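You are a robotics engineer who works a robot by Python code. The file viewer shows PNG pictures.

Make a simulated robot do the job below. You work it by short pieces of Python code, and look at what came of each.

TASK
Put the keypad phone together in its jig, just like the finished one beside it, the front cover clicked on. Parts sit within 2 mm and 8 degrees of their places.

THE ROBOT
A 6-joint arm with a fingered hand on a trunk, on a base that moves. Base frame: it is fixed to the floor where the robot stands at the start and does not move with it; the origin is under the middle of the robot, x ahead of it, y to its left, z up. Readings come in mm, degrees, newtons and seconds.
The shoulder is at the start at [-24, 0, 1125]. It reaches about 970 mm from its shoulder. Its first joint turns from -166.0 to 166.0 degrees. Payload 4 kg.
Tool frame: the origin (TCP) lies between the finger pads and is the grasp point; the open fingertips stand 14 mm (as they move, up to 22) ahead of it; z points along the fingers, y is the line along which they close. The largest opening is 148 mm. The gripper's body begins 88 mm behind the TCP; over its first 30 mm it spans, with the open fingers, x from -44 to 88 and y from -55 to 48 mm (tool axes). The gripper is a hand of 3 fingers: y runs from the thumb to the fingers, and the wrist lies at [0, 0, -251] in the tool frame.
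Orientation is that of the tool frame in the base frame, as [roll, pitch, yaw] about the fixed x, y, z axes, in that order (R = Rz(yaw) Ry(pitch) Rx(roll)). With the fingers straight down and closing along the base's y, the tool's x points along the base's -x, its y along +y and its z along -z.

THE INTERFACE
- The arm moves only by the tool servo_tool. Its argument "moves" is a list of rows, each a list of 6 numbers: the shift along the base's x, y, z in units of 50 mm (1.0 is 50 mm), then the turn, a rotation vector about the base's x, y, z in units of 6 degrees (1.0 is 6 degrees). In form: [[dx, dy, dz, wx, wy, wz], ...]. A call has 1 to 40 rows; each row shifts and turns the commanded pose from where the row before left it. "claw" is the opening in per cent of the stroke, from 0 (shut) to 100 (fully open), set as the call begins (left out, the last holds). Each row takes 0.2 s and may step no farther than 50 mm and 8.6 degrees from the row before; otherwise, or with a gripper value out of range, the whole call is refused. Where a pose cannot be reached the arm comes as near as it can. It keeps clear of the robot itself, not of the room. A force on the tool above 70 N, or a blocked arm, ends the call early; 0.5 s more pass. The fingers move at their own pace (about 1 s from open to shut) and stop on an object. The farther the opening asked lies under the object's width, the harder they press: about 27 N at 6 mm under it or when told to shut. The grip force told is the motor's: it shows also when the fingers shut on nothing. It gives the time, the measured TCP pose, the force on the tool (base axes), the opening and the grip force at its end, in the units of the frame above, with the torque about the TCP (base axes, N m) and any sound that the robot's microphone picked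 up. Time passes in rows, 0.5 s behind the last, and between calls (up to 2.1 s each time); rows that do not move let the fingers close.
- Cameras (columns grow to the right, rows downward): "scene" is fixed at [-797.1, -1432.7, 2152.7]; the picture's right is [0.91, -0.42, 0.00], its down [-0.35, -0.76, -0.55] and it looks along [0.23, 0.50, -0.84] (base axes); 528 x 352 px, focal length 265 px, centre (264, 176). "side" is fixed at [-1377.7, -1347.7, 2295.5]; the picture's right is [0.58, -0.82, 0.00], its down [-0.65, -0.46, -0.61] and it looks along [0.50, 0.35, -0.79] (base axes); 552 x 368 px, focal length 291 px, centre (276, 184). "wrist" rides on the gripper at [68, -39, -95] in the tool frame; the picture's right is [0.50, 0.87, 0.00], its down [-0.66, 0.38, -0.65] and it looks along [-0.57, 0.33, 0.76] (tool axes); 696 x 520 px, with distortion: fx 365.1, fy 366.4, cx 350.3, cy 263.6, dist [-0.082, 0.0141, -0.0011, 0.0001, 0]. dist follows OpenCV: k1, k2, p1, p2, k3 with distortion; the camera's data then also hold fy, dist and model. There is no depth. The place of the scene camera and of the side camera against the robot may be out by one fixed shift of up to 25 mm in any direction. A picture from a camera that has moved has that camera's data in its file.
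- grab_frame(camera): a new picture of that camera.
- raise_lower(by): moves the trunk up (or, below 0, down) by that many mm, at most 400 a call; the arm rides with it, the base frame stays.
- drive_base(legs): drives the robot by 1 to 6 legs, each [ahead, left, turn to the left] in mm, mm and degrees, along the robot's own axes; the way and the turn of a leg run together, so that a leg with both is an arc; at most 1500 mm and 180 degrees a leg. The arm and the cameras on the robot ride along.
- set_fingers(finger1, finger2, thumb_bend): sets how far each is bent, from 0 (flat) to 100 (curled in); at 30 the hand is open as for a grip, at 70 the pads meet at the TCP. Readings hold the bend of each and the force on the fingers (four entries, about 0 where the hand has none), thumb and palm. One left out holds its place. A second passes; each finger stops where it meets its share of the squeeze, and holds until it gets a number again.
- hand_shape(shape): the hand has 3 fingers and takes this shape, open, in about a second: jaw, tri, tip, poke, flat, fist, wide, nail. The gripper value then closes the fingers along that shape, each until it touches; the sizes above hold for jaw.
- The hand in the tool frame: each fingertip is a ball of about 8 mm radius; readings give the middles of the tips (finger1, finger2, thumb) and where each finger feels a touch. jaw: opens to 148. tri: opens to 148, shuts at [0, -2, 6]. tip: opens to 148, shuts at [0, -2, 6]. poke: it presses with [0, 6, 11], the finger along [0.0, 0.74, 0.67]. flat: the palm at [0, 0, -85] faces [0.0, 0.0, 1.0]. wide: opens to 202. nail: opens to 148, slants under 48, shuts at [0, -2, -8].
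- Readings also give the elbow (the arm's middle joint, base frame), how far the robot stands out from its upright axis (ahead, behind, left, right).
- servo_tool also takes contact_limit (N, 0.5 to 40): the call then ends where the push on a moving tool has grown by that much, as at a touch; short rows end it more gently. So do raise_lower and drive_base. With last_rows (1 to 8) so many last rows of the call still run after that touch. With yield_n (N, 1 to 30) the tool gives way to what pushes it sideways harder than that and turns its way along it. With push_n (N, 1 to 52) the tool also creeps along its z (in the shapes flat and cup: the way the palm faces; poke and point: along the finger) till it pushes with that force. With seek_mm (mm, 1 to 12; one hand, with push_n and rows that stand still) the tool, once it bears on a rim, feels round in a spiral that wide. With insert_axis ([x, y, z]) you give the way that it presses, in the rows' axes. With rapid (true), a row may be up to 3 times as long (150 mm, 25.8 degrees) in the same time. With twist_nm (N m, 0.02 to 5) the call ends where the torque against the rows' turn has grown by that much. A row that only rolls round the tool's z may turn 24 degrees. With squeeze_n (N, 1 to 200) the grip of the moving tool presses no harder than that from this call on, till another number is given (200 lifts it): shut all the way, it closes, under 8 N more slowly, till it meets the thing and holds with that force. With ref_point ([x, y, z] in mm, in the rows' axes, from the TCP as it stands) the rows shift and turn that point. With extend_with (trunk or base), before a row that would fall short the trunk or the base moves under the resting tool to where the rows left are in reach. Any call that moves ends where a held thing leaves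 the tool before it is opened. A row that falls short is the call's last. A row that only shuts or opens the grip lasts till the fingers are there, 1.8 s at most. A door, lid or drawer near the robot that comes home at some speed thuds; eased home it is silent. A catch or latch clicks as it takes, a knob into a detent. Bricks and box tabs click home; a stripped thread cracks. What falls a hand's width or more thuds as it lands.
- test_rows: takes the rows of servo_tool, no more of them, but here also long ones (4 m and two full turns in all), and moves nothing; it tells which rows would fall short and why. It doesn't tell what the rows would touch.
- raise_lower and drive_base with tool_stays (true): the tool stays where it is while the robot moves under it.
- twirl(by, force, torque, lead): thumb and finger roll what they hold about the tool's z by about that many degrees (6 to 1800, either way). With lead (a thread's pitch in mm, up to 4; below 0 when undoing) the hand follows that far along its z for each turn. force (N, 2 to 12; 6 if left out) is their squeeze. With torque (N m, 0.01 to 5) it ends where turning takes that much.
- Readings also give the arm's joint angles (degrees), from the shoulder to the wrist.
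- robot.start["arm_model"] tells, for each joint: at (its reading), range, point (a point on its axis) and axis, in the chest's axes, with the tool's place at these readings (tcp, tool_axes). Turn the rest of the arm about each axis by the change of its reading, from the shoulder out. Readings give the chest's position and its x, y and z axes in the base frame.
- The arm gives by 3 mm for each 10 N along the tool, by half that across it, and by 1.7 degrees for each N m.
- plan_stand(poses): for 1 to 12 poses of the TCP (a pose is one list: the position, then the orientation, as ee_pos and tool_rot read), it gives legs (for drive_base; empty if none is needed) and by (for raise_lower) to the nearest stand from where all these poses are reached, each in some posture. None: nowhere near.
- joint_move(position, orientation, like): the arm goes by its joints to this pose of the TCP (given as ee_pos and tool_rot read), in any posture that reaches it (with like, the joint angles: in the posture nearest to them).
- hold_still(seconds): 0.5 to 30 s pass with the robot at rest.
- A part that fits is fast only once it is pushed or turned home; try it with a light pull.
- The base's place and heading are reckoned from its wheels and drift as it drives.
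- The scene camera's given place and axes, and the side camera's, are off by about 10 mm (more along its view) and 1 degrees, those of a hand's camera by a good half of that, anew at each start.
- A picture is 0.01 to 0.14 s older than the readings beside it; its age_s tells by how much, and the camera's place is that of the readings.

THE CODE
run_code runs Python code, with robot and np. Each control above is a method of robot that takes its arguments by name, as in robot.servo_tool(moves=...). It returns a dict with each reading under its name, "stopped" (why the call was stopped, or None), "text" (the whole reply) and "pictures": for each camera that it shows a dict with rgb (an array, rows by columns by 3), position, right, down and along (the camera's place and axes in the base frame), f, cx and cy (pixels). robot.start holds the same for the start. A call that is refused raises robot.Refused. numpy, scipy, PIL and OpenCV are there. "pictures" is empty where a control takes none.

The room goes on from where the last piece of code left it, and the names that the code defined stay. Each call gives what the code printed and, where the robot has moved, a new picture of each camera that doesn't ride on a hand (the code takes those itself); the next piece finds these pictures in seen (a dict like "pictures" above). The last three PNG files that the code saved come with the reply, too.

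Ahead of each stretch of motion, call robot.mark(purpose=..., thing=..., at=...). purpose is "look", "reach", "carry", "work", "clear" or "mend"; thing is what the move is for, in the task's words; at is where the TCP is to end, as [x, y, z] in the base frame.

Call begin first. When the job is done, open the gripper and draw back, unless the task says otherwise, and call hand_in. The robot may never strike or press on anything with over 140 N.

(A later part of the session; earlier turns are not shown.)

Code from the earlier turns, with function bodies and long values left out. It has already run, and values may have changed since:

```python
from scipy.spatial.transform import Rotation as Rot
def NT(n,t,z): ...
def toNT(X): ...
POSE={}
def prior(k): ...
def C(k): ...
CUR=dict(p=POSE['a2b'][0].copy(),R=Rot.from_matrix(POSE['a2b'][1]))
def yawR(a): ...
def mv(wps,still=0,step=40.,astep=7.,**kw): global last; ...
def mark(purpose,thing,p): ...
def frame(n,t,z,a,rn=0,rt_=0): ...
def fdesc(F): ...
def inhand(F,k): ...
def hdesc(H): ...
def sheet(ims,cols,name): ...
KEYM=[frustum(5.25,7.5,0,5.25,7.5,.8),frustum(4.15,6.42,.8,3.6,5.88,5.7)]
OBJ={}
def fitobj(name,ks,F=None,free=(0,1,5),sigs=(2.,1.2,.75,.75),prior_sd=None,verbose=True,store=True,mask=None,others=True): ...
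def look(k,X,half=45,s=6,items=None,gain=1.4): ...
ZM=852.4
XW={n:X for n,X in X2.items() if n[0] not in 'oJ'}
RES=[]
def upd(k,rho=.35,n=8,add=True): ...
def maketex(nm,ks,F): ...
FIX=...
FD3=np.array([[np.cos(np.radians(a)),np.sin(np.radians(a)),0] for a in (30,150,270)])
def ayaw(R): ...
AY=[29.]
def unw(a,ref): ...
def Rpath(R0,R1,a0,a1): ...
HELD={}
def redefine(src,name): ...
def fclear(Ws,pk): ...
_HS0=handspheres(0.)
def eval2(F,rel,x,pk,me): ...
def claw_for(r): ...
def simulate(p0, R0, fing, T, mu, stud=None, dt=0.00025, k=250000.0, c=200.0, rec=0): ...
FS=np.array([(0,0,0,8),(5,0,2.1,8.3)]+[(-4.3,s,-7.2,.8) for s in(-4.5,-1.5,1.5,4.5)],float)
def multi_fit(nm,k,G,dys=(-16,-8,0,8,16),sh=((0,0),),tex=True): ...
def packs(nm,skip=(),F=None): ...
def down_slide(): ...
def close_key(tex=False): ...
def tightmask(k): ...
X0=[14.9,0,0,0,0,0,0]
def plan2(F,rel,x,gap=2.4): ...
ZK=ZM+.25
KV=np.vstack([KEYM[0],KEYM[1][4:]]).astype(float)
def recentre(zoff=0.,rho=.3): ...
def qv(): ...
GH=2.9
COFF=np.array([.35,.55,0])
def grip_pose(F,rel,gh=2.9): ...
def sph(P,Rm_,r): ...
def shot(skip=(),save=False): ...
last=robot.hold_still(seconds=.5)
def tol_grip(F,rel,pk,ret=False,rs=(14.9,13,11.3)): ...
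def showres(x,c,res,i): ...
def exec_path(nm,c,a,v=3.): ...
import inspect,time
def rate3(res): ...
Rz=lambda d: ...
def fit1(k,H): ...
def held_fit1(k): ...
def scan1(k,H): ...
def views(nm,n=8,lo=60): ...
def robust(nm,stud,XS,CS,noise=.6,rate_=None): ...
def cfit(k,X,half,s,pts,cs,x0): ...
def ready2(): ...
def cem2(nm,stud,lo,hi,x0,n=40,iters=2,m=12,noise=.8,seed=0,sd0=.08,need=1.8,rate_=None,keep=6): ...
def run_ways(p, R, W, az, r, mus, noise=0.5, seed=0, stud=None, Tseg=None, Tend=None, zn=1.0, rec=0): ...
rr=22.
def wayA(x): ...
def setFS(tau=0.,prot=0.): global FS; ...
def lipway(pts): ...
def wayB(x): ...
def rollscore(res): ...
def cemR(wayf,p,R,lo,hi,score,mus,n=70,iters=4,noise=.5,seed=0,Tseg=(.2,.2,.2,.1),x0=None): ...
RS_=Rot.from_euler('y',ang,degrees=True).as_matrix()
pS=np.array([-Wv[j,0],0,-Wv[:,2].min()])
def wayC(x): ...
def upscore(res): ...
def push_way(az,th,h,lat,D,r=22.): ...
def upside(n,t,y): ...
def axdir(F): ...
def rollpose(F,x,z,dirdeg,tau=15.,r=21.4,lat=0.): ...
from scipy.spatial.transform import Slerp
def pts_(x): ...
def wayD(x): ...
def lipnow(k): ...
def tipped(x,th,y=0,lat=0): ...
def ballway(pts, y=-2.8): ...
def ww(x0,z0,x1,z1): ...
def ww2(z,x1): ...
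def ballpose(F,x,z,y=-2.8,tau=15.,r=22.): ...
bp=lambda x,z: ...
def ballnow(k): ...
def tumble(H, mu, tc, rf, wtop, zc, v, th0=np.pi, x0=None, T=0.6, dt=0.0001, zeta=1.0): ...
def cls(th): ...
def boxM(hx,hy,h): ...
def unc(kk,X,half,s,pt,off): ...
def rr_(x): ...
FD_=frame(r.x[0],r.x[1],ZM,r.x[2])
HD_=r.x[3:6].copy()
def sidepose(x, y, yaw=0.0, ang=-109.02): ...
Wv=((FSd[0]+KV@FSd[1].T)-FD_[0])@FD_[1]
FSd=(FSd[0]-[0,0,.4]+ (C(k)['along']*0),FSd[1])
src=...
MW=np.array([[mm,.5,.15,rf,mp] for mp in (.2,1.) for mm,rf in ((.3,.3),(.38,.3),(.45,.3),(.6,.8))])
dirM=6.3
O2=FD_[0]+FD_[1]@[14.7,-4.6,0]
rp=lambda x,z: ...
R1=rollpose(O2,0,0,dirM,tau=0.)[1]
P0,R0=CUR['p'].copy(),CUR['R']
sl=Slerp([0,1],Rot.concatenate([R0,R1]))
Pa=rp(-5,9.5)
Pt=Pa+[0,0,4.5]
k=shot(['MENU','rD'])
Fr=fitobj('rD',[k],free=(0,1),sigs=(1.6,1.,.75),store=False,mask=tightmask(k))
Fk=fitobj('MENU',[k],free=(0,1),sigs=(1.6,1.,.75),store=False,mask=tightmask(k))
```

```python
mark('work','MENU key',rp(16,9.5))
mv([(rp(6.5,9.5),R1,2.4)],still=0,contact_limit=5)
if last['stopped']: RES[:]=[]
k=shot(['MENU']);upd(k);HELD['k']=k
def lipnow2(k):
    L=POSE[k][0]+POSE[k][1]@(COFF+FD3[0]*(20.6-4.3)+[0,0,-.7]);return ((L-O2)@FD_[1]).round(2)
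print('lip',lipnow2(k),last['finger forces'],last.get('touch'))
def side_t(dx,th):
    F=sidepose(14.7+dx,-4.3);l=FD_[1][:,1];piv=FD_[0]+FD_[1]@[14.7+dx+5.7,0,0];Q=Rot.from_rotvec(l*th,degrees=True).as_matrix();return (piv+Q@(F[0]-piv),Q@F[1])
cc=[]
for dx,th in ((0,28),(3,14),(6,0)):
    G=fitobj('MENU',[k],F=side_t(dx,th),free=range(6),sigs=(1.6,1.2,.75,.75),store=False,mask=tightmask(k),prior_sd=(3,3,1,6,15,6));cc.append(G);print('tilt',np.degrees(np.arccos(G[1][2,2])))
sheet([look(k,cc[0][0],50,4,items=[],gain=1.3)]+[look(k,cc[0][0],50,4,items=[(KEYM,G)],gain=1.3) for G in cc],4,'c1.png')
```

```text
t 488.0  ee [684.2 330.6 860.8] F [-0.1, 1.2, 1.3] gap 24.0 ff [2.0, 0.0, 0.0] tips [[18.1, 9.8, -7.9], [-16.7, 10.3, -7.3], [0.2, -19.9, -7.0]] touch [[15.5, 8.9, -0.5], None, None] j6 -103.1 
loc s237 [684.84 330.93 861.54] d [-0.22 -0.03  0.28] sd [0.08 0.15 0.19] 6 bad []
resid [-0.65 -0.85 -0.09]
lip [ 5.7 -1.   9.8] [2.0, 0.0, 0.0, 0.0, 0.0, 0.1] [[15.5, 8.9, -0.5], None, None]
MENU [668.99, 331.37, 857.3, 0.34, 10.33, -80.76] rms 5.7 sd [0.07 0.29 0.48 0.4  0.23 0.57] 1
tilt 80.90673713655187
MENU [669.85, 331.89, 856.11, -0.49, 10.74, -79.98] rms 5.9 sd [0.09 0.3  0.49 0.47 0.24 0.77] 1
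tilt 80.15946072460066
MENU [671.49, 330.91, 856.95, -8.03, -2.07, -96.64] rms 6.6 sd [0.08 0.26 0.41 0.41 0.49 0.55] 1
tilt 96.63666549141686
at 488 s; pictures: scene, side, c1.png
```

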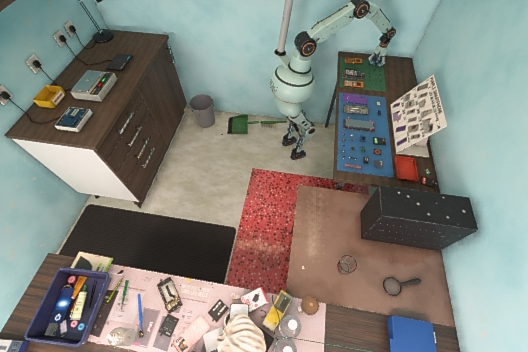

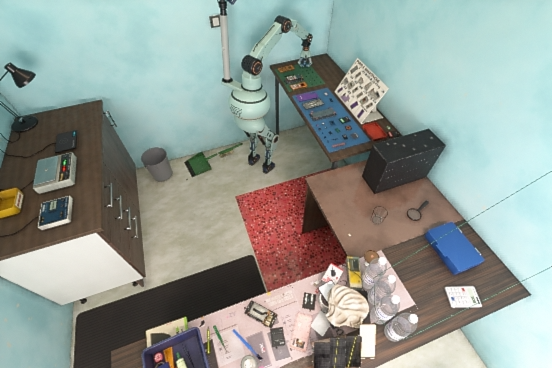

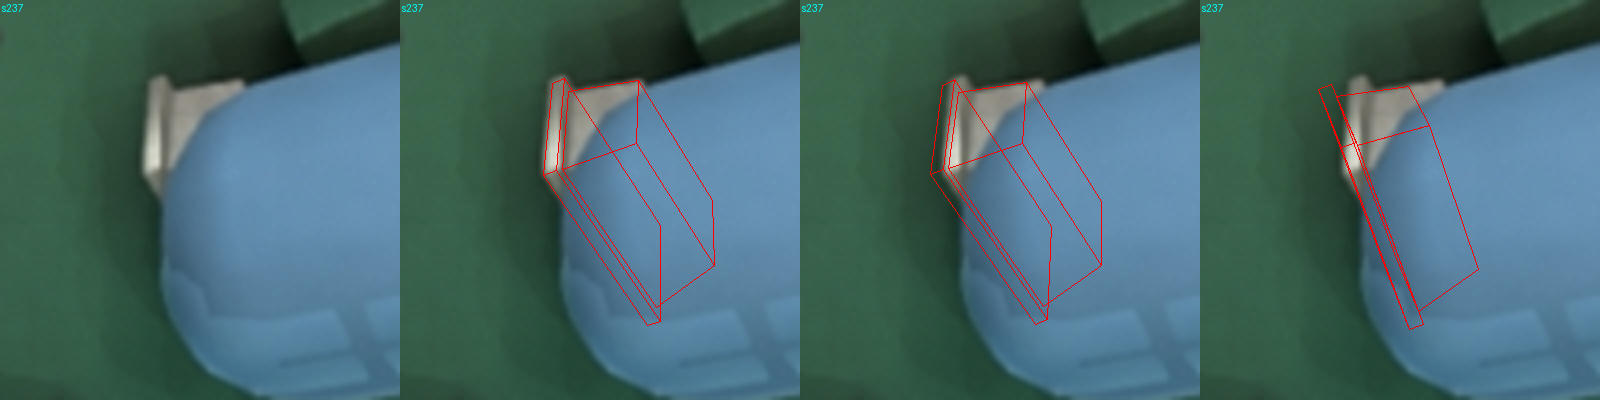

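```python
mv([(rp(13.5,9.7),R1,2.4)],still=0,contact_limit=6)
if last['stopped']: RES[:]=[]
k=shot(['MENU']);upd(k);HELD['k']=k
print('lip',lipnow2(k),last['finger forces'],last.get('touch'))
sheet([look(k,side_t(3,60)[0],110,4,items=[],gain=1.3)],1,'c1.png')
```

```text
t 489.6  ee [693.2 332.9 860. ] F [1.1, -0.1, 1.7] gap 24.6 ff [1.7, 0.2, 0.0] tips [[16.9, 10.1, -8.4], [-16.7, 10.3, -7.3], [0.2, -19.9, -7.0]] touch [[16.6, 10.5, -0.9], None, None] j6 -103.2 
loc s238 [693.15 333.26 861.27] d [-0.72 -0.11  0.75] sd [0.1  0.18 0.2 ] 5 bad []
resid [ 0.44  0.21 -0.14]
lip [14.2  0.4  9.6] [1.7, 0.2, 0.0, 0.0, 0.0, 0.1] [[16.6, 10.5, -0.9], None, None]
at 490 s; pictures: scene, side, c1.png
```

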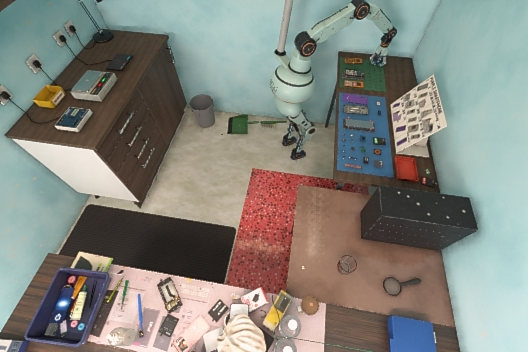

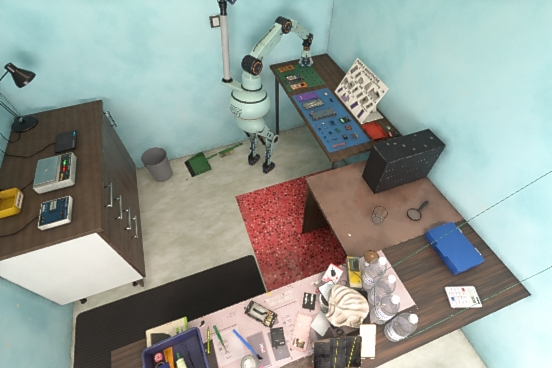

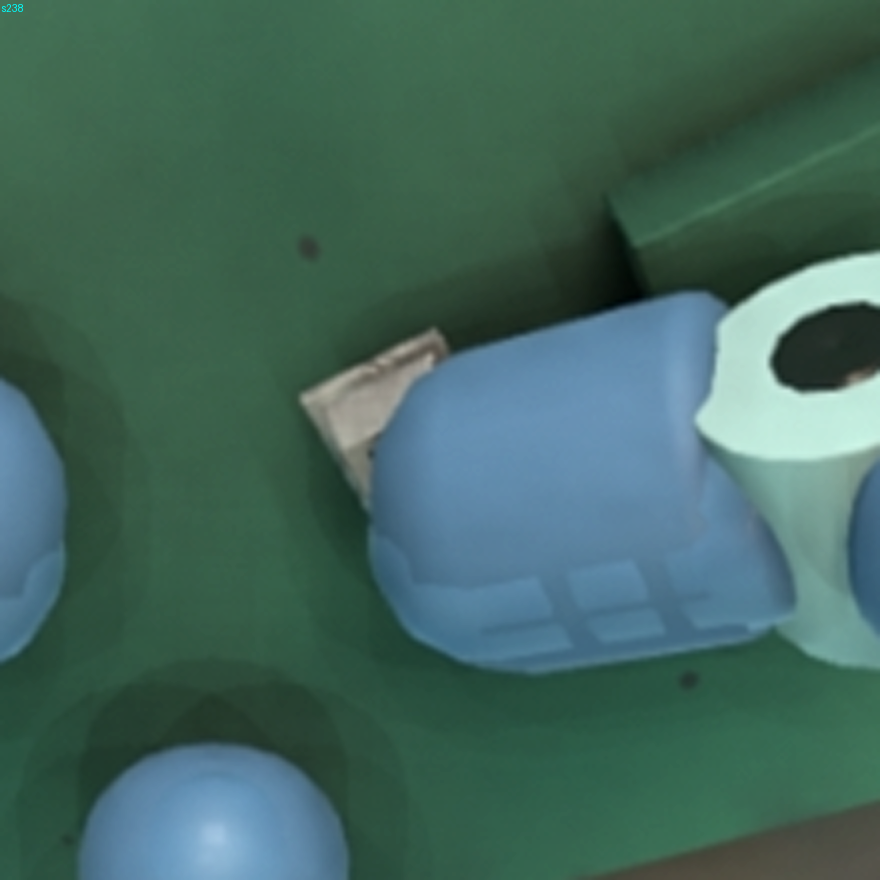

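```python
import inspect
print(list(OBJ),FIX.keys(),XW.keys(),toNT(CUR['p']),toNT(POSE['s238'][0]))
sheet([look('s238',NT(674,331,ZK),110,4,items=[],gain=1.6)],1,'c1.png')
```

```text
    sp=specks(k)
    if len(sp):
        for i,q in enumerate(SPK):
            X=NT(*q,ZM)
            if (X-C(k)['position'])@C(k)['along']<20: continue
            d=np.linalg.norm(sp[:,:2]-proj(C(k),X)[0],axis=1)
            if d.min()<5 and not any(np.linalg.norm(it[1]-X)<2 for it in items): items.append(('S%d'%i,X,sp[d.argmin(),:2],.25))
        else: out.append((n,F,np.array([0,0,3.95]),np.array([3.6,5.35,3.95])))
    return out

['p00', 'p01', 'p02', 'p03', 'p04', 'p05', 'p10', 'p11', 'p12', 'p13', 'p14', 'p15', 'p20', 'p21', 'p22', 'p23', 'p24', 'p25', 'END', '7', 'BACK', '2', 'TORCH', '8', 'OK', '5', '#', '*', '3', '0', 'CALL', '4', '1', '6', '9', 'MENU'] dict_keys(['riserB', 'riserD', 'cover', 'fin', 'jigbase', 'jig', 'body']) dict_keys(['d00', 'd01', 'd02', 'd10', 'd11', 'd12', 'd20', 'd21', 'd22', 'd30', 'd31', 'd32', 'd40', 'd41', 'd42', 'd50', 'd51', 'd52', 'matFL', 'matFR', 'dispFL', 'dispNL', 'covslot', 'finslot', 'speck1', 'speck2', 'speck3', 'jigNL', 'jigFR', 'jigFL', 'tick8', 'tick9', 'tick10', 'tick11', 'tick12', 'tick13', 'tick14', 'tick15', 'tick16', 'sp4', 'sp5', 'sp6', 'sp7', 'fMENU', 'fCALL', 'fTORCH', 'fOK', 'fBACK', 'f1']) [692.9 333.1 861.4] [693.1 333.3 861.3]
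at 490 s; pictures: c1.png
```

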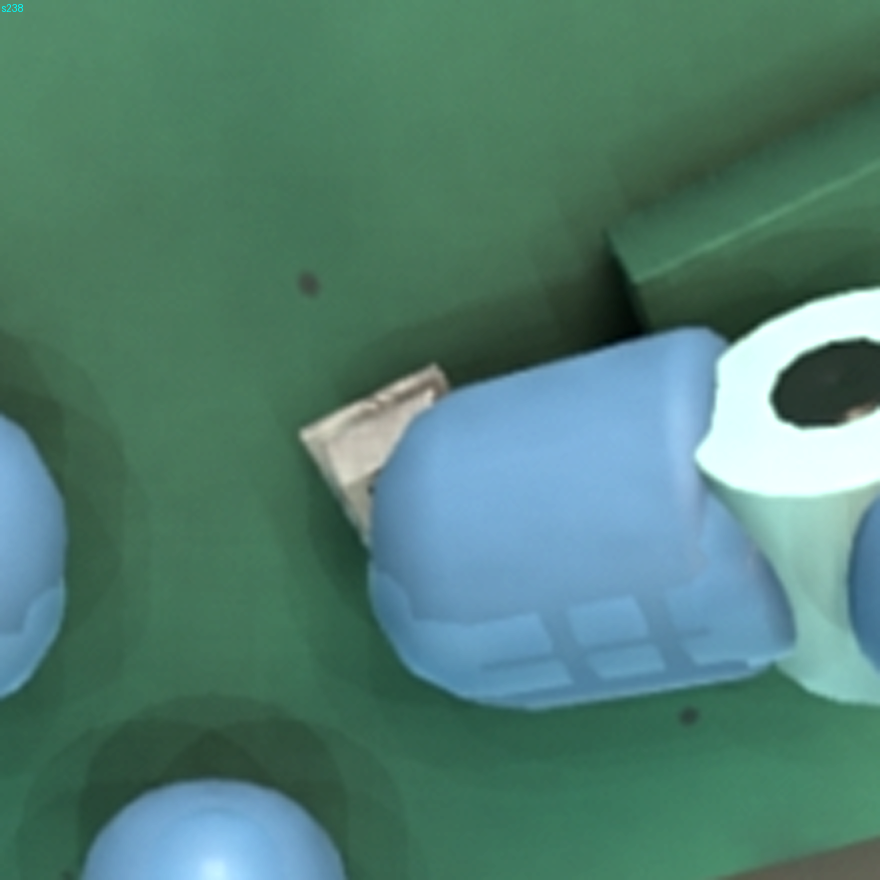

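```python
mark('mend','MENU key',NT(680,332,873))
P=CUR['p'].copy();R=CUR['R']
mv([(P+[0,0,3],R,3),(P+[0,0,8],R,5),(NT(686,333,874),yawR(46),8)],still=1)
AY[0]=46.
OBJ['MENU']=(KEYM,frame(673,331,ZK,6))
k=shot(['MENU']);upd(k)
sheet([look(k,NT(674,331,ZK),60,7,items=[],gain=1.6),look(k,NT(674,331,ZK),160,2.6 if 0 else 3,gain=1.6)],2,'c1.png')
```

```text
t 491.1  ee [684.7 333.4 873. ] F [0.6, -0.5, 0.4] gap 24.9 ff [0.0, 0.1, 0.0] tips [[16.9, 9.6, -7.7], [-16.7, 10.3, -7.3], [0.2, -19.9, -7.0]] touch None j6 -112.6 
loc s239 [685.82 333.5  873.9 ] d [-0.16 -0.05  0.34] sd [0.1  0.15 0.22] 5 bad []
resid [ 0.05  0.5  -0.14]
at 491 s; pictures: scene, side, c1.png
```

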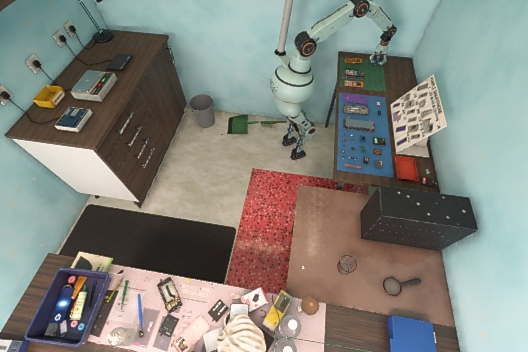

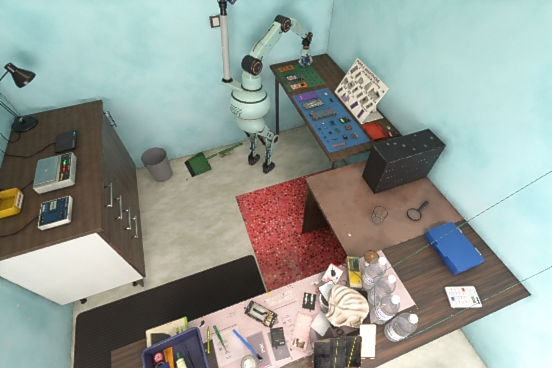

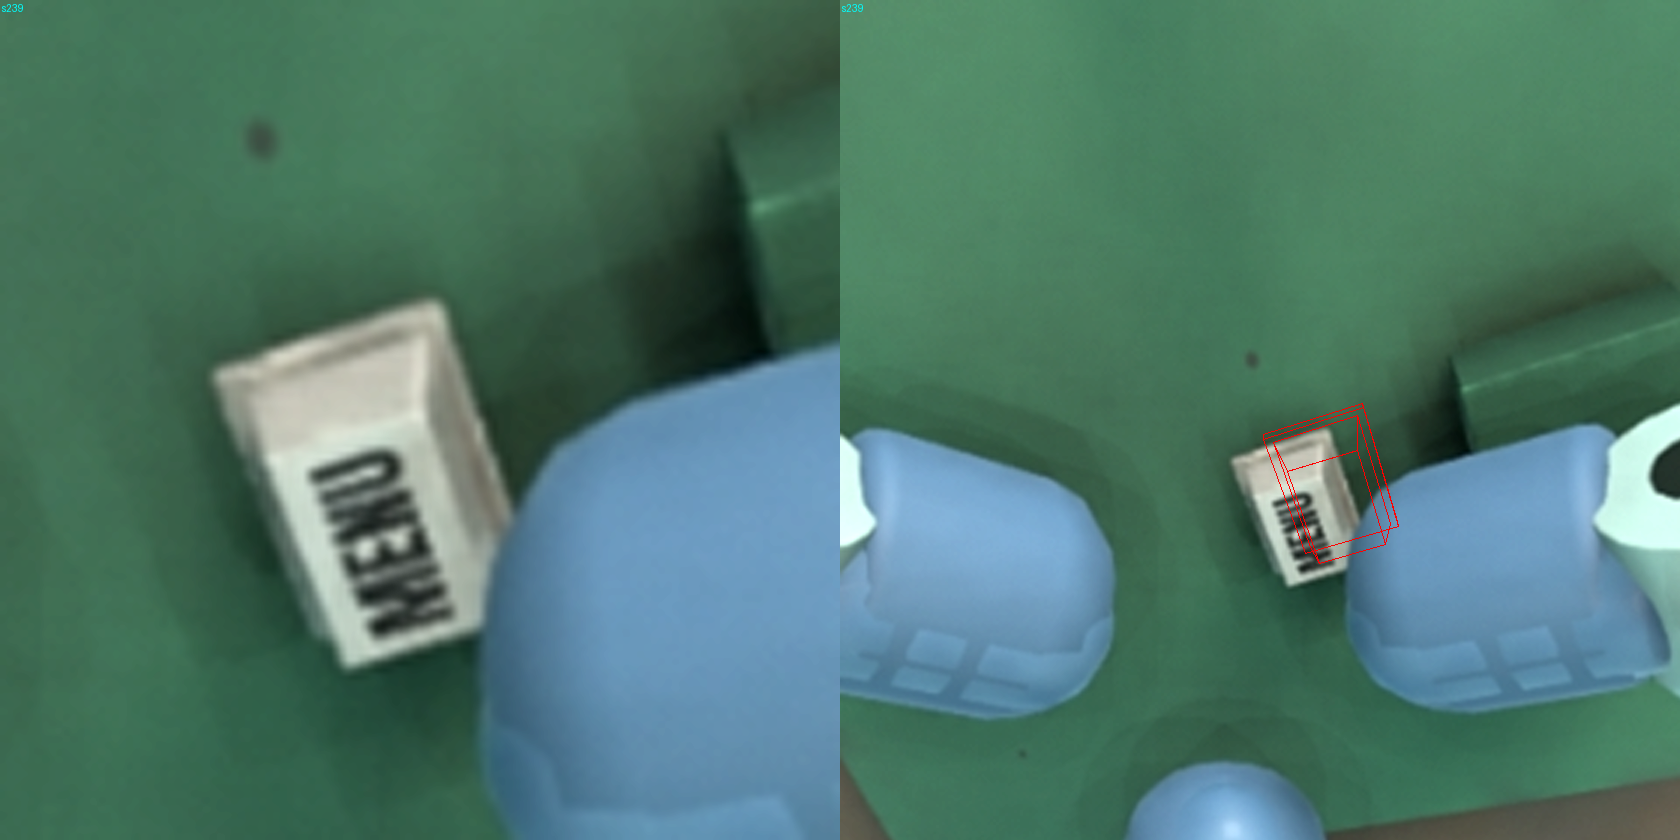

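```python
G=multi_fit('MENU',k,frame(677,334.5,ZK,4),dys=(-6,0,6),sh=((0,0),(1,0),(0,1),(-1,0),(0,-1)),tex=False)
OBJ['rD']=(boxM(*HD_),FD_);fitobj('rD',[k],mask=tightmask(k),store=False);OBJ.pop('rD')
print(fdesc(G),fdesc(FD_))
pk,me=packs('MENU');print(tol_grip(G,60,pk,ret=True),X0)
P,R=grip_pose(G,60,GH);print(toNT(P),ayaw(R),[fclear([sph(P,R.as_matrix(),r)],pk) for r in (17,14.9,13,11.3)])
print(eval2(G,60,X0,pk,me),[toNT(q) for q in plan2(G,60,X0)[:2]])
sheet([look(k,G[0],45,8,items=[(KEYM,G)],gain=1.6),look(k,G[0],120,3,items=[(KEYM,G),(boxM(*HD_),FD_)],gain=1.6)],2,'c1.png')
```

```text
[(5.03, [676.88, 333.06, 852.65, 6.17]), (5.03, [676.88, 333.05, 852.65, 6.05]), (5.03, [676.88, 333.05, 852.65, 6.05]), (5.03, [676.88, 333.05, 852.65, 6.05])]
rD [648.67, 331.87, 852.4, 1.52, 0.0, 0.0] rms 11.1 sd [0.09 0.07 0.42] 1
[676.88, 333.06, 852.65, 6.17, 0.0, 0.0] [647.13, 332.42, 852.4, 6.98, 0.0, 0.0]
(np.float64(-1.8386992091059713), 3.5, -0.7, 2.2) [14.9, 0, 0, 0, 0, 0, 0]
[677.5 333.2 855.5] 66.16670508340064 [(np.float64(-2.722829888932921), 'riserD'), (np.float64(-2.5334871029854096), 'riserD'), (np.float64(-1.907344216266055), 'riserD'), (np.float64(-1.065189249227938), 'riserD')]
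((np.float64(-2.5334871029854096), 'riserD'), np.float64(2.135580891098419), np.float64(2.8999999999999755)) [array([677.5, 333.2, 855.5]), array([677.5, 333.2, 855.5])]
at 491 s; pictures: c1.png
```

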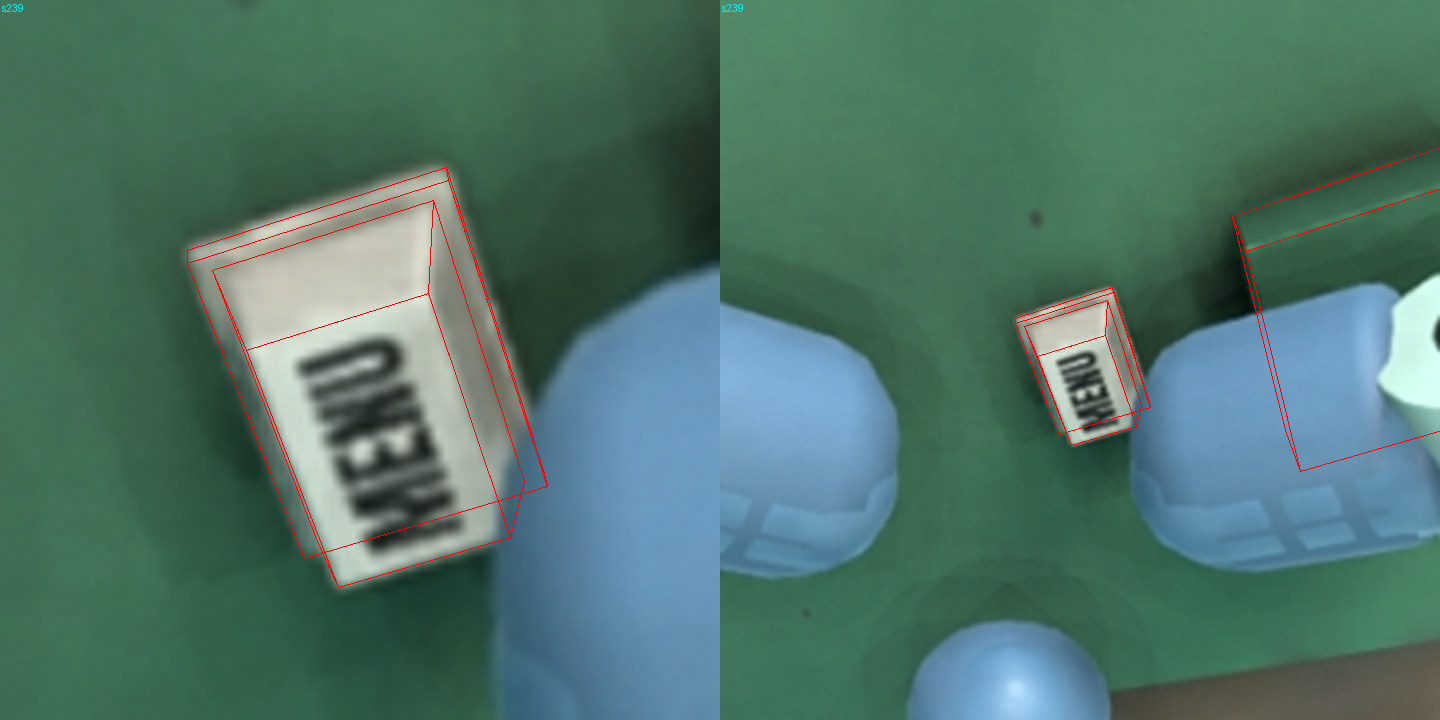

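```python
print(_HS0.round(1).tolist()[:len(_HS0)//3]);print(FIX['riserD'][1:],fdesc(FIX['riserD'][0]))
import types
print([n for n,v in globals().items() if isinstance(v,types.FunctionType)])
pk,me=packs('MENU')
for dy in (0,15,30):
  print('yaw+',dy)
  for dt in (0,-3,-6,-9,-12,-15):
    row=[]
    for dn in (0,2,4,6,8,10):
        F=frame(676.9+dn,333.05+dt,ZK,6+dy);P,R=grip_pose(F,60,GH);row.append(round(fclear([sph(P,R.as_matrix(),r) for r in (14.9,13,11.3)],pk)[0],1))
    print(dt,np.array(row))
for rel in range(0,360,30):
    P,R=grip_pose(G,rel,GH);print(rel,[np.round(fclear([sph(P,R.as_matrix(),r)],pk)[0],1) for r in (14.9,13,11.3)])
```

```text
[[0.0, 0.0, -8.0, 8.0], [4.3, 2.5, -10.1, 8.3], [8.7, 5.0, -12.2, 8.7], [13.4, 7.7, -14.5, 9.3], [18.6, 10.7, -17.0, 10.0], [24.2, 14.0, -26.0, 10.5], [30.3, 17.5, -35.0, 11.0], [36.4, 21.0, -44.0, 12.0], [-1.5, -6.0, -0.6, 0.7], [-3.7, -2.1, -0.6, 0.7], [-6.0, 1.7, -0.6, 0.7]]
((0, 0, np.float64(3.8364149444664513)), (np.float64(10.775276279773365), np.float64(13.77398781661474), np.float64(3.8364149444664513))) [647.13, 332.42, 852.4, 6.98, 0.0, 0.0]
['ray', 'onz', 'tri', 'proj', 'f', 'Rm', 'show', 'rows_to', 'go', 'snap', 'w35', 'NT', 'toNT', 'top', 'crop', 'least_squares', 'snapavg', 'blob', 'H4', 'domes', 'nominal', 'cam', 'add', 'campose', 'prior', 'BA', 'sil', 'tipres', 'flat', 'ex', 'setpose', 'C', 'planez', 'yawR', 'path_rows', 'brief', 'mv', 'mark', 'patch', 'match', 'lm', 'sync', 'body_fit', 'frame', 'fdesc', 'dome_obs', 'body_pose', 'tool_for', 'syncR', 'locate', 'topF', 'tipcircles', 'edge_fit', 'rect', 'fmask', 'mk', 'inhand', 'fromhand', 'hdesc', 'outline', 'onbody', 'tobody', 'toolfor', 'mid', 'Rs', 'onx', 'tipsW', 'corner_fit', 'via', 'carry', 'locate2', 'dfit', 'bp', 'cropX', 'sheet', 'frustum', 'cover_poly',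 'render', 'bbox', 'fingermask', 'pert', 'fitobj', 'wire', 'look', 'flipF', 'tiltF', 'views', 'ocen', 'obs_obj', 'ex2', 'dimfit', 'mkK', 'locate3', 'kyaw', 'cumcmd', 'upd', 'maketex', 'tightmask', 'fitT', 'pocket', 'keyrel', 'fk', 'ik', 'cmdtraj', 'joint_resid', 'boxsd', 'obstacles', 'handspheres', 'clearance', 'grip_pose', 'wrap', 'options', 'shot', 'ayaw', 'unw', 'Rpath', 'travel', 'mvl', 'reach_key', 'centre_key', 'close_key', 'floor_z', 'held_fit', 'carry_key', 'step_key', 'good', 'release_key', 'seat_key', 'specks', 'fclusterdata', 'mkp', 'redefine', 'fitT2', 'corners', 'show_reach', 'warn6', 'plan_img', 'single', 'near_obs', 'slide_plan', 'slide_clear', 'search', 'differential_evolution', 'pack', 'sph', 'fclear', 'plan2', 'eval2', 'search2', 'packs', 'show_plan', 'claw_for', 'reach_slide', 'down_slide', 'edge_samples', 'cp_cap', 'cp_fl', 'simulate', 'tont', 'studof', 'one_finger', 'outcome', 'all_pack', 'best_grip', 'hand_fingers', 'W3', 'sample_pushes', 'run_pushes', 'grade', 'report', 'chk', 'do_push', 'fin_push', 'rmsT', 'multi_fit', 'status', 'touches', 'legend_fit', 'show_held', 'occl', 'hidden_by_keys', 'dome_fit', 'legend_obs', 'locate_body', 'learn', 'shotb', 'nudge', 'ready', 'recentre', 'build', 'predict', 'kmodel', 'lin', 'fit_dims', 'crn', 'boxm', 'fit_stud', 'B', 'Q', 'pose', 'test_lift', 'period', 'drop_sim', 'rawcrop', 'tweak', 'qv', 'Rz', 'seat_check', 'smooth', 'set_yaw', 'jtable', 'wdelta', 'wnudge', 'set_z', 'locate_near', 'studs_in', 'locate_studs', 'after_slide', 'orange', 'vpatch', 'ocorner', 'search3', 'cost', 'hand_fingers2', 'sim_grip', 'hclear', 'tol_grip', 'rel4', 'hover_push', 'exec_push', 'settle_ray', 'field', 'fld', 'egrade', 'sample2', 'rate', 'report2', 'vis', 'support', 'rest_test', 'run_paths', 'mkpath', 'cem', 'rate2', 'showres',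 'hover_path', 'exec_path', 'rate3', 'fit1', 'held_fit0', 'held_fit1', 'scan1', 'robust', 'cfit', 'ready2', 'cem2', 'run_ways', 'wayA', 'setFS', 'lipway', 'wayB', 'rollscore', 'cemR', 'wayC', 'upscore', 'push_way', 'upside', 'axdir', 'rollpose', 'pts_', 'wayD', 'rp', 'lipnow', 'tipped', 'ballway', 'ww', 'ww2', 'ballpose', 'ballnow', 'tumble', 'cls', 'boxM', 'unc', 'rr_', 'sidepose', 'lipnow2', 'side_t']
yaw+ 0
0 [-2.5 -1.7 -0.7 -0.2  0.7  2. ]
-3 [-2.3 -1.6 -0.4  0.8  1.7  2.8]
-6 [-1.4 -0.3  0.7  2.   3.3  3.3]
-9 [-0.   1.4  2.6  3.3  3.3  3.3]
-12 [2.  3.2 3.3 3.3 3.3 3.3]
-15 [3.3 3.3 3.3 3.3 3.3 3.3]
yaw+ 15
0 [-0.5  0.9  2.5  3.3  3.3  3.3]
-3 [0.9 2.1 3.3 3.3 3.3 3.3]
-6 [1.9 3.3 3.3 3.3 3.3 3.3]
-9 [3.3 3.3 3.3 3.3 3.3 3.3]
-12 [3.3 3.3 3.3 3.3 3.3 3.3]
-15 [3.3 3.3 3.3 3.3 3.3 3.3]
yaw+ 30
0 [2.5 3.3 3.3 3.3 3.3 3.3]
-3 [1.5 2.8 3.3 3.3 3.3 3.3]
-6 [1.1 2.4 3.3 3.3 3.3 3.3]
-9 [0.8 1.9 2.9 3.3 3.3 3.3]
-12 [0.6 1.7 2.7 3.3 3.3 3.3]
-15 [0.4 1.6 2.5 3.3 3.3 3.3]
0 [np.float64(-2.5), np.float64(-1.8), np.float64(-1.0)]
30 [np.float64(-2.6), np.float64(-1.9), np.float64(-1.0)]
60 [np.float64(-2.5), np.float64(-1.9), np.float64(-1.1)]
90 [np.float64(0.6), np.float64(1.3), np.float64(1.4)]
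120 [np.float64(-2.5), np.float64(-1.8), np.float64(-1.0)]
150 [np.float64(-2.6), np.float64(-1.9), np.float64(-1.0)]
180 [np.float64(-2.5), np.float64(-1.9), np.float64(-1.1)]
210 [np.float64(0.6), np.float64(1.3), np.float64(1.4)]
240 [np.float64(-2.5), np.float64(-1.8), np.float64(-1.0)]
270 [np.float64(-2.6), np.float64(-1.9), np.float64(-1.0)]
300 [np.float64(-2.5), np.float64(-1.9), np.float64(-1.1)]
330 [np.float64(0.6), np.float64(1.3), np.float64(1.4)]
at 491 s; pictures: none, as the robot has not moved
```

```python
for r0 in (20,22,24,26,28):
    for phi in (0,10,20):
        print(r0,phi,[ (T_,np.round(eval2(G,60,[r0,0,phi,T_,0,0,0],pk,me)[0][0],1)) for T_ in (8,10,12,14)],np.round(fclear([sph(plan2(G,60,[r0,0,phi,10,0,0,0])[0],plan2(G,60,[r0,0,phi,10,0,0,0])[2].as_matrix(),r0)],pk)[0],1))
```

```text
20 0 [(8, np.float64(-1.6)), (10, np.float64(-1.6)), (12, np.float64(-1.6)), (14, np.float64(-1.6))] -1.6
20 10 [(8, np.float64(-1.6)), (10, np.float64(-1.6)), (12, np.float64(-1.6)), (14, np.float64(-1.6))] -1.6
20 20 [(8, np.float64(-1.6)), (10, np.float64(-1.6)), (12, np.float64(-1.6)), (14, np.float64(-1.6))] -1.6
22 0 [(8, np.float64(0.9)), (10, np.float64(0.9)), (12, np.float64(0.9)), (14, np.float64(0.9))] 0.9
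22 10 [(8, np.float64(0.9)), (10, np.float64(0.9)), (12, np.float64(0.9)), (14, np.float64(0.9))] 0.9
22 20 [(8, np.float64(0.9)), (10, np.float64(0.9)), (12, np.float64(0.9)), (14, np.float64(0.9))] 0.9
24 0 [(8, np.float64(3.3)), (10, np.float64(3.3)), (12, np.float64(3.3)), (14, np.float64(3.3))] 3.3
24 10 [(8, np.float64(3.3)), (10, np.float64(3.3)), (12, np.float64(3.3)), (14, np.float64(3.3))] 3.3
24 20 [(8, np.float64(3.3)), (10, np.float64(3.3)), (12, np.float64(3.3)), (14, np.float64(3.3))] 3.3
26 0 [(8, np.float64(3.3)), (10, np.float64(3.3)), (12, np.float64(3.3)), (14, np.float64(3.3))] 3.3
26 10 [(8, np.float64(3.3)), (10, np.float64(3.3)), (12, np.float64(3.3)), (14, np.float64(3.3))] 3.3
26 20 [(8, np.float64(3.3)), (10, np.float64(3.3)), (12, np.float64(3.3)), (14, np.float64(3.3))] 3.3
28 0 [(8, np.float64(3.3)), (10, np.float64(3.3)), (12, np.float64(3.3)), (14, np.float64(3.3))] 3.3
28 10 [(8, np.float64(3.3)), (10, np.float64(3.3)), (12, np.float64(3.3)), (14, np.float64(3.3))] 3.3
28 20 [(8, np.float64(3.3)), (10, np.float64(3.3)), (12, np.float64(3.3)), (14, np.float64(3.3))] 3.3
at 491 s; pictures: none, as the robot has not moved
```

```python
maketex('MENU',[k],G)
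x=np.array([24,0,8,6,0,0,0.]);print(eval2(G,60,x,pk,me))
S,M,R=plan2(G,60,x);print(toNT(S),toNT(M))
mark('reach','MENU key',M)
P0=CUR['p'].copy();P1=S+[0,0,8]
wps=[(P0+(P1-P0)*np.array([s,s,s*s]),Rpath(CUR['R'],R,46.,66.)(s),50) for s in (.2,.5,.8,1.)]
mv(wps,still=2,claw=claw_for(24),squeeze_n=200);AY[0]=unw(ayaw(R),66.)
k=shot(['MENU']);upd(k);HELD.update(nm='MENU',rel=60,k=k,gh=GH,x=x,tex=True)
G=multi_fit('MENU',k,G,dys=(0,),tex=True,sh=((0,0),(0,1),(0,-1),(1,0),(-1,0)))
sheet([look(k,G[0],110,3,items=[],gain=1.5),look(k,G[0],110,3,items=[(KEYM,G),(boxM(*HD_),FD_)],gain=1.5)],2,'c1.png')
pk,me=packs('MENU');print('plan now',eval2(G,60,x,pk,me),'hand off',toNT(plan2(G,60,x)[0]+[0,0,8]-POSE[k][0]),'r',np.linalg.norm(np.array(last['fingertips'])[:,:2],axis=1).round(1))
```

```text
((np.float64(3.3499999999999543), 'mat'), np.float64(1.1263355187062754), np.float64(2.8999999999999755))
[678.6 322.9 855.5] [678.4 316.9 855.5]
t 492.4  ee [678.  322.2 861.3] F [-0.25, 0.17, -0.15] gap 28.9 ff [0.1, 0.1, 0.0] tips [[20.4, 12.2, -7.1], [-20.0, 11.2, -8.5], [-0.7, -22.3, -8.0]] touch None j6 -133.8 
loc s240 [678.68 322.75 862.25] d [0.08 0.   0.67] sd [0.12 0.19 0.21] 4 bad []
resid [ 0.14 -0.02 -1.16]
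[(4.59, [676.86, 333.05, 852.65, 6.15]), (4.59, [676.86, 333.05, 852.65, 6.14]), (4.59, [676.86, 333.05, 852.65, 6.15]), (4.59, [676.86, 333.05, 852.65, 6.15])]
plan now ((np.float64(3.3499999999999543), 'mat'), np.float64(1.126335518706231), np.float64(2.8999999999999755)) hand off [-0.1  0.2  1.3] r [23.8 22.9 22.3]
at 492 s; pictures: scene, side, c1.png
```

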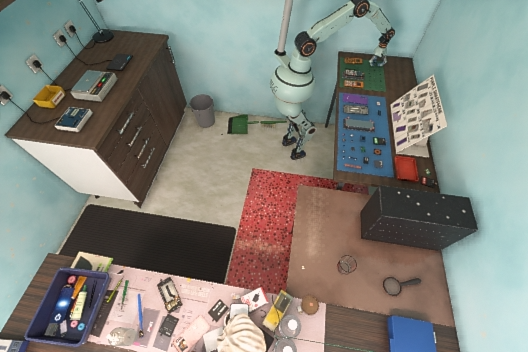

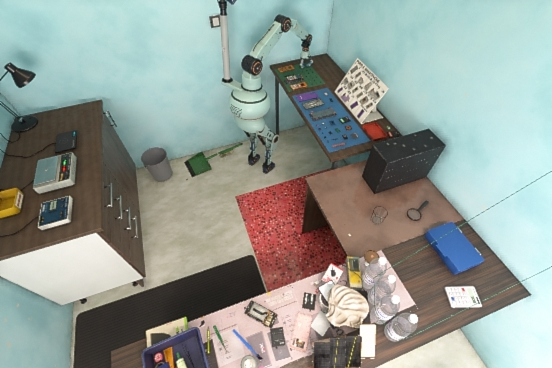

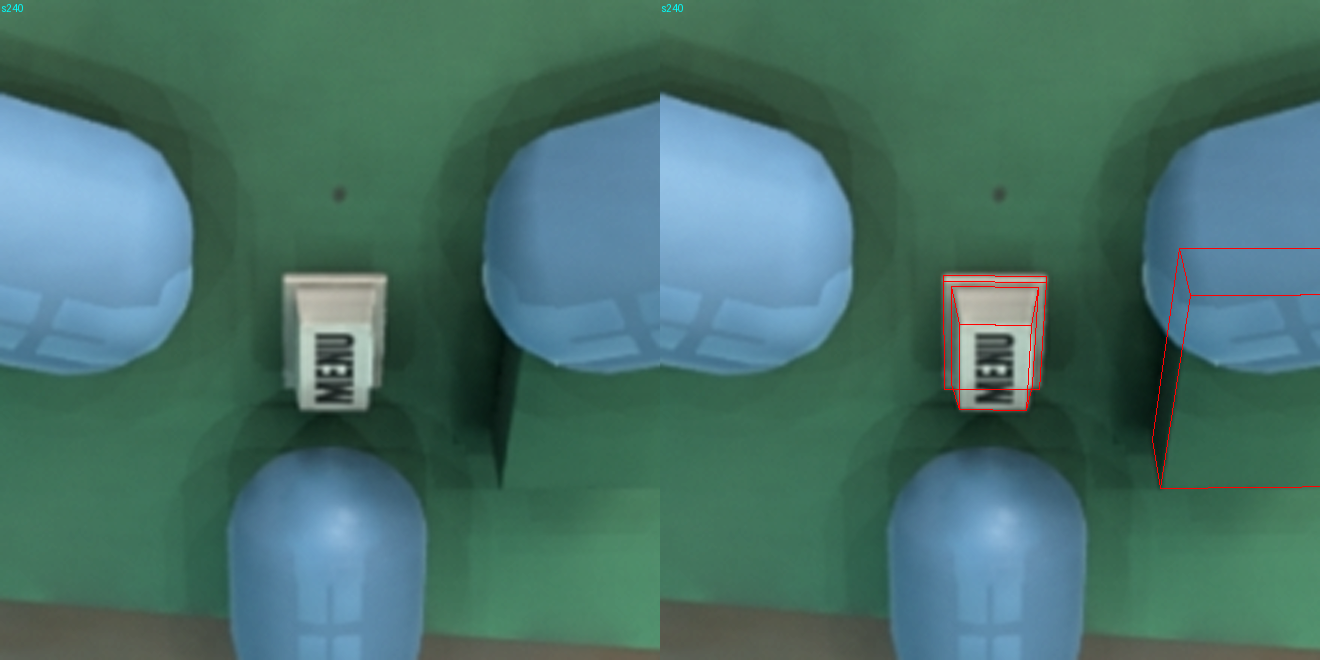

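```python
HELD['x']=np.array([22.8,0,8,7,0,0,0.]);print(eval2(G,60,HELD['x'],pk,me))
down_slide()
```

```text
((np.float64(2.0446749566801437), 'riserD'), np.float64(1.1263355187062736), np.float64(2.8999999999999755))
t 494.2  ee [678.  317.  855.7] F [0.3, 0.3, -0.4] gap 28.9 ff [0.0, 0.0, 0.1] tips [[20.4, 12.2, -7.1], [-20.0, 11.2, -8.5], [-0.7, -22.3, -8.0]] touch None j6 -134.3 
t 495.9  ee [678.1 317.2 855.7] F [-0.12, -0.07, 0.06] gap 13.3 ff [0.0, 0.1, 0.0] tips [[13.1, 8.0, -8.3], [-13.3, 7.0, -7.8], [0.0, -15.2, -9.3]] touch None j6 -134.3 
loc s241 [679.6  318.07 855.91] d [ 1.05 -0.14  0.03] sd [0.18 0.17 0.23] 2 bad []
resid [ 1.23  0.95 -0.03]
pushed 11.3
[(5.7, [678.36, 321.07, 852.65, 6.49]), (5.7, [678.36, 321.07, 852.65, 6.49]), (5.7, [678.37, 321.07, 852.65, 6.5]), (5.7, [678.37, 321.07, 852.65, 6.51])]
tips in key frame [[-12.6, -10.4, 11.5], [1.6, 11.9, 11.1], [14.0, -10.8, 12.6]] height 3.26 rel 59.7 hand tilt [0.1 0.1]
closing clearance (np.float64(3.6855290289402545), 'mat') centre off (key frame) [-0.2  3.1 -0.4]
at 496 s; pictures: scene, side, c1.png
```

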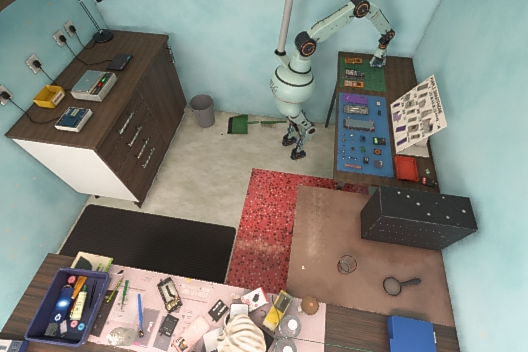

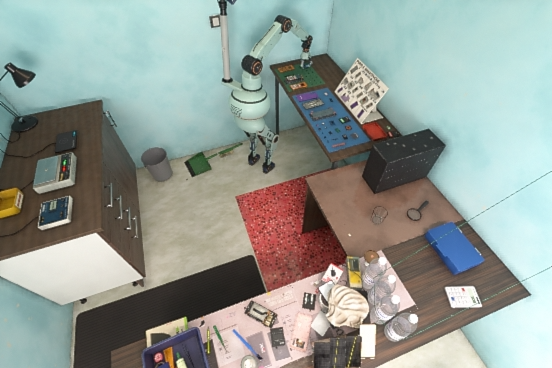

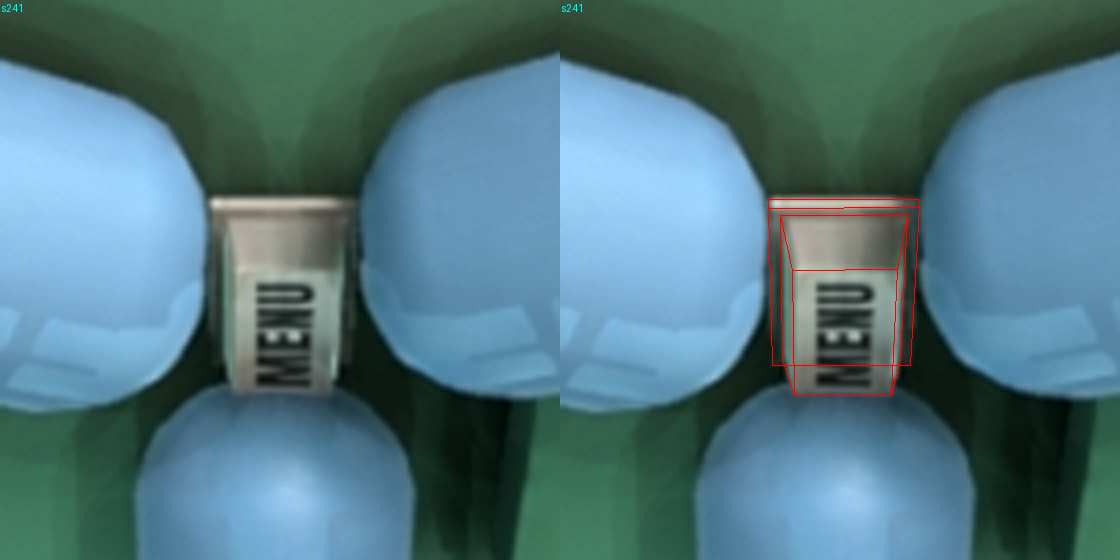

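```python
k=HELD['k'];G=OBJ['MENU'][1]
for sd in (1,):
    F=fitobj('MENU',[k],F=G,free=(0,1,2,5),mask=tightmask(k),store=False);print(hdesc(inhand(F,k)),hdesc(inhand(G,k)))
print(toNT(prior(k)[0]),toNT(POSE[k][0]),[toNT(POSE[q][0]-prior(q)[0]) for q in ('s236','s237','s238','s239','s240','s241')])
```

```text
MENU [678.1, 323.39, 849.48, 8.01, 0.0, 0.0] rms 7.9 sd [0.04 0.18 0.25 0.17] 1
[-4.25, 3.52, 6.44, -58.17, -0.0, 0.12] [-2.24, 2.35, 3.26, -59.69, -0.0, 0.12]
[678.6 317.6 855.9] [679.6 318.1 855.9] [array([ 0.5, -0.4,  0.4]), array([-0.2, -0.1,  0.3]), array([-0.5, -0.5,  0.7]), array([-0.1, -0.1,  0.3]), array([0.1, 0. , 0.7]), array([1. , 0.4, 0. ])]
    mv([],still=1,claw=7.5)
    mv([(CUR['p']+[0,0,4],CUR['R'],5),(CUR['p']+[0,0,rise],CUR['R'],8)],still=0)
    k=shotb([nm]);PLACED[nm]=ij;upd(k)
    OBJ[nm]=(KEYM,pocket(*ij,.45))
    F=fitT(nm,k,OBJ[nm][1],free=range(6),prior_sd=(1,1,.5,6,6,5),others=True,verbose=False)
    F3=fitT(nm,k,OBJ[nm][1],free=(0,1,5),others=True,verbose=False);OBJ[nm]=(KEYM,F3);UNSURE.discard(nm)
    print('SEAT',nm,keyrel(F,*ij).round(2).tolist(),'flat fit',keyrel(F3,*ij).round(2).tolist()[:4])
    sheet([look(k,F[0],55,5,items=[],gain=1.5),look(k,F[0],55,5,items=[(KEYM,F3)],gain=1.5)],2,'c2.png')

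at 496 s; pictures: none, as the robot has not moved
```

```python
OBJ['rD']=(boxM(*HD_),frame(648.0,332.2,ZM,4));OBJ.pop('rD')
recentre(zoff=-.25)
print(ready2(),toNT(prior(HELD['k'])[0]))
```

```text
delta [ 0.2  3.3 -0.5]
t 496.7  ee [678.9 320.2 854.8] F [0.5, -0.3, 0.4] gap 13.7 ff [0.0, 0.0, 0.0] tips [[13.1, 8.0, -8.3], [-13.3, 7.0, -7.8], [0.1, -14.8, -7.9]] touch None j6 -134.0 
loc s242 [679.39 320.5  855.13] d [-0.12 -0.19 -0.36] sd [0.54 0.42 0.43] 1 bad []
resid [ 0.66  0.05 -0.2 ]
[(5.67, [678.48, 320.46, 852.65, 6.67])]
tips in key frame [[-12.6, -7.4, 10.7], [1.6, 14.9, 10.3], [13.6, -7.7, 10.4]] height 2.48 rel 59.7 hand tilt [0.2 0.2]
closing clearance (np.float64(2.8793129741409755), 'mat') centre off (key frame) [-0.3  0.1  0.4]
True [679.4 320.7 855.5]
at 497 s; pictures: scene, side, c1.png
```

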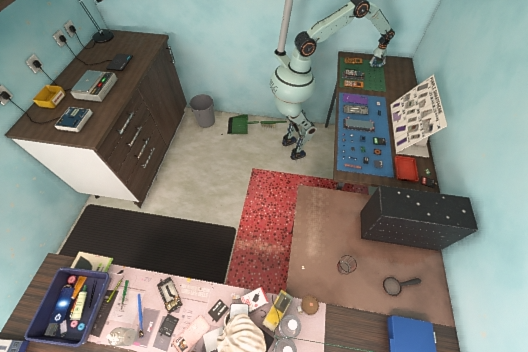

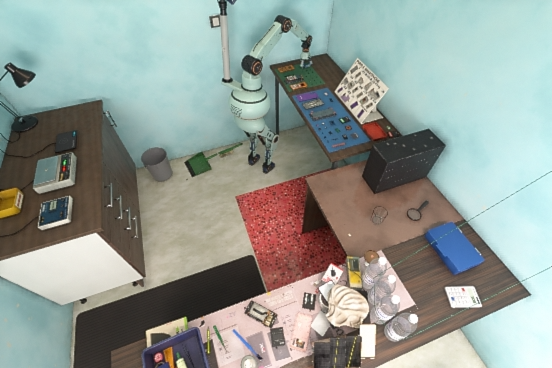

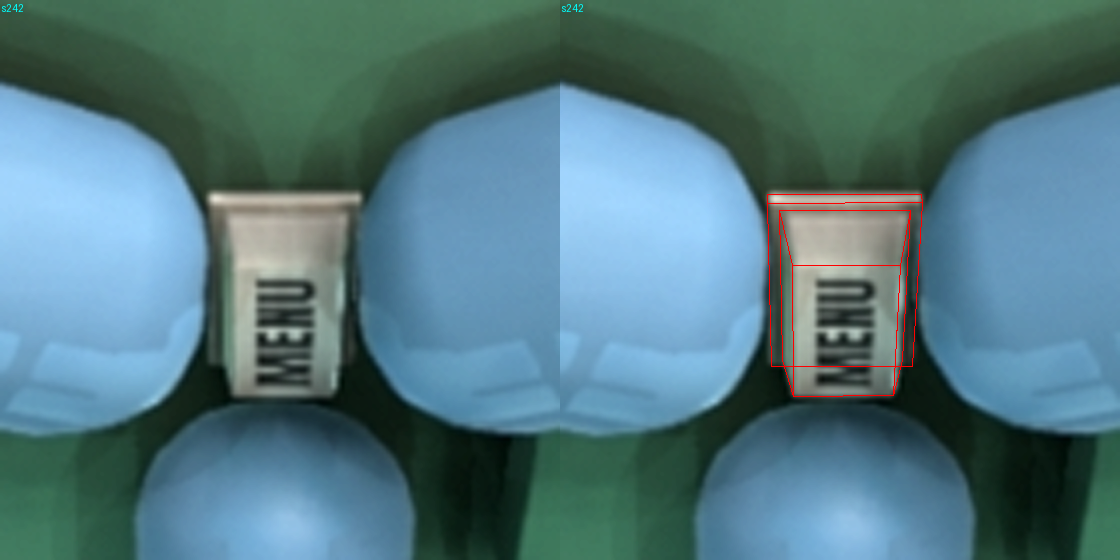

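```python
close_key(tex=True,still=5)
```

```text
t 498.3  ee [678.9 320.3 855.2] F [0.01, 0.02, 0.68] gap 6.9 ff [1.2, 1.3, 1.2] tips [[10.6, 5.3, -7.7], [-9.9, 5.1, -7.3], [-0.3, -10.8, -8.3]] touch [[7.7, 0.5, -1.5], [-6.2, 2.5, -1.7], [4.5, -6.4, 0.0]] j6 -134.0 
loc s243 [679.   320.36 855.91] d [-0.52 -0.19  0.07] sd [0.18 0.22 0.29] 2 bad []
resid [ 0.18 -0.11  0.64]
[(4.51, [0.11, 0.7, 3.26, -59.59]), (4.56, [0.11, 0.69, 3.26, -59.61]), (4.56, [0.11, 0.7, 3.26, -59.61])]
legend s243 [0.12, 0.67, 3.26, -59.36, 0.05, 0.24] rms 0.139 n 797 sd [0.  0.  0.5]
legend s243 [0.12, 0.67, 3.26, -59.18, 0.05, 0.24] rms 0.138 n 810 sd [0.  0.  0.5]
r [11.9 11.1 10.8]
touch z [[-1.4, -1.5], [-0.8, -1.0], [0.4, 0.7]] mean [[7.6, -0.2, -1.4], [-5.6, 2.3, -0.9], [4.1, -6.2, 0.6]] ff [1.2 1.4 1.3] gap 6.9 None
at 499 s; pictures: scene, side, c1.png
```

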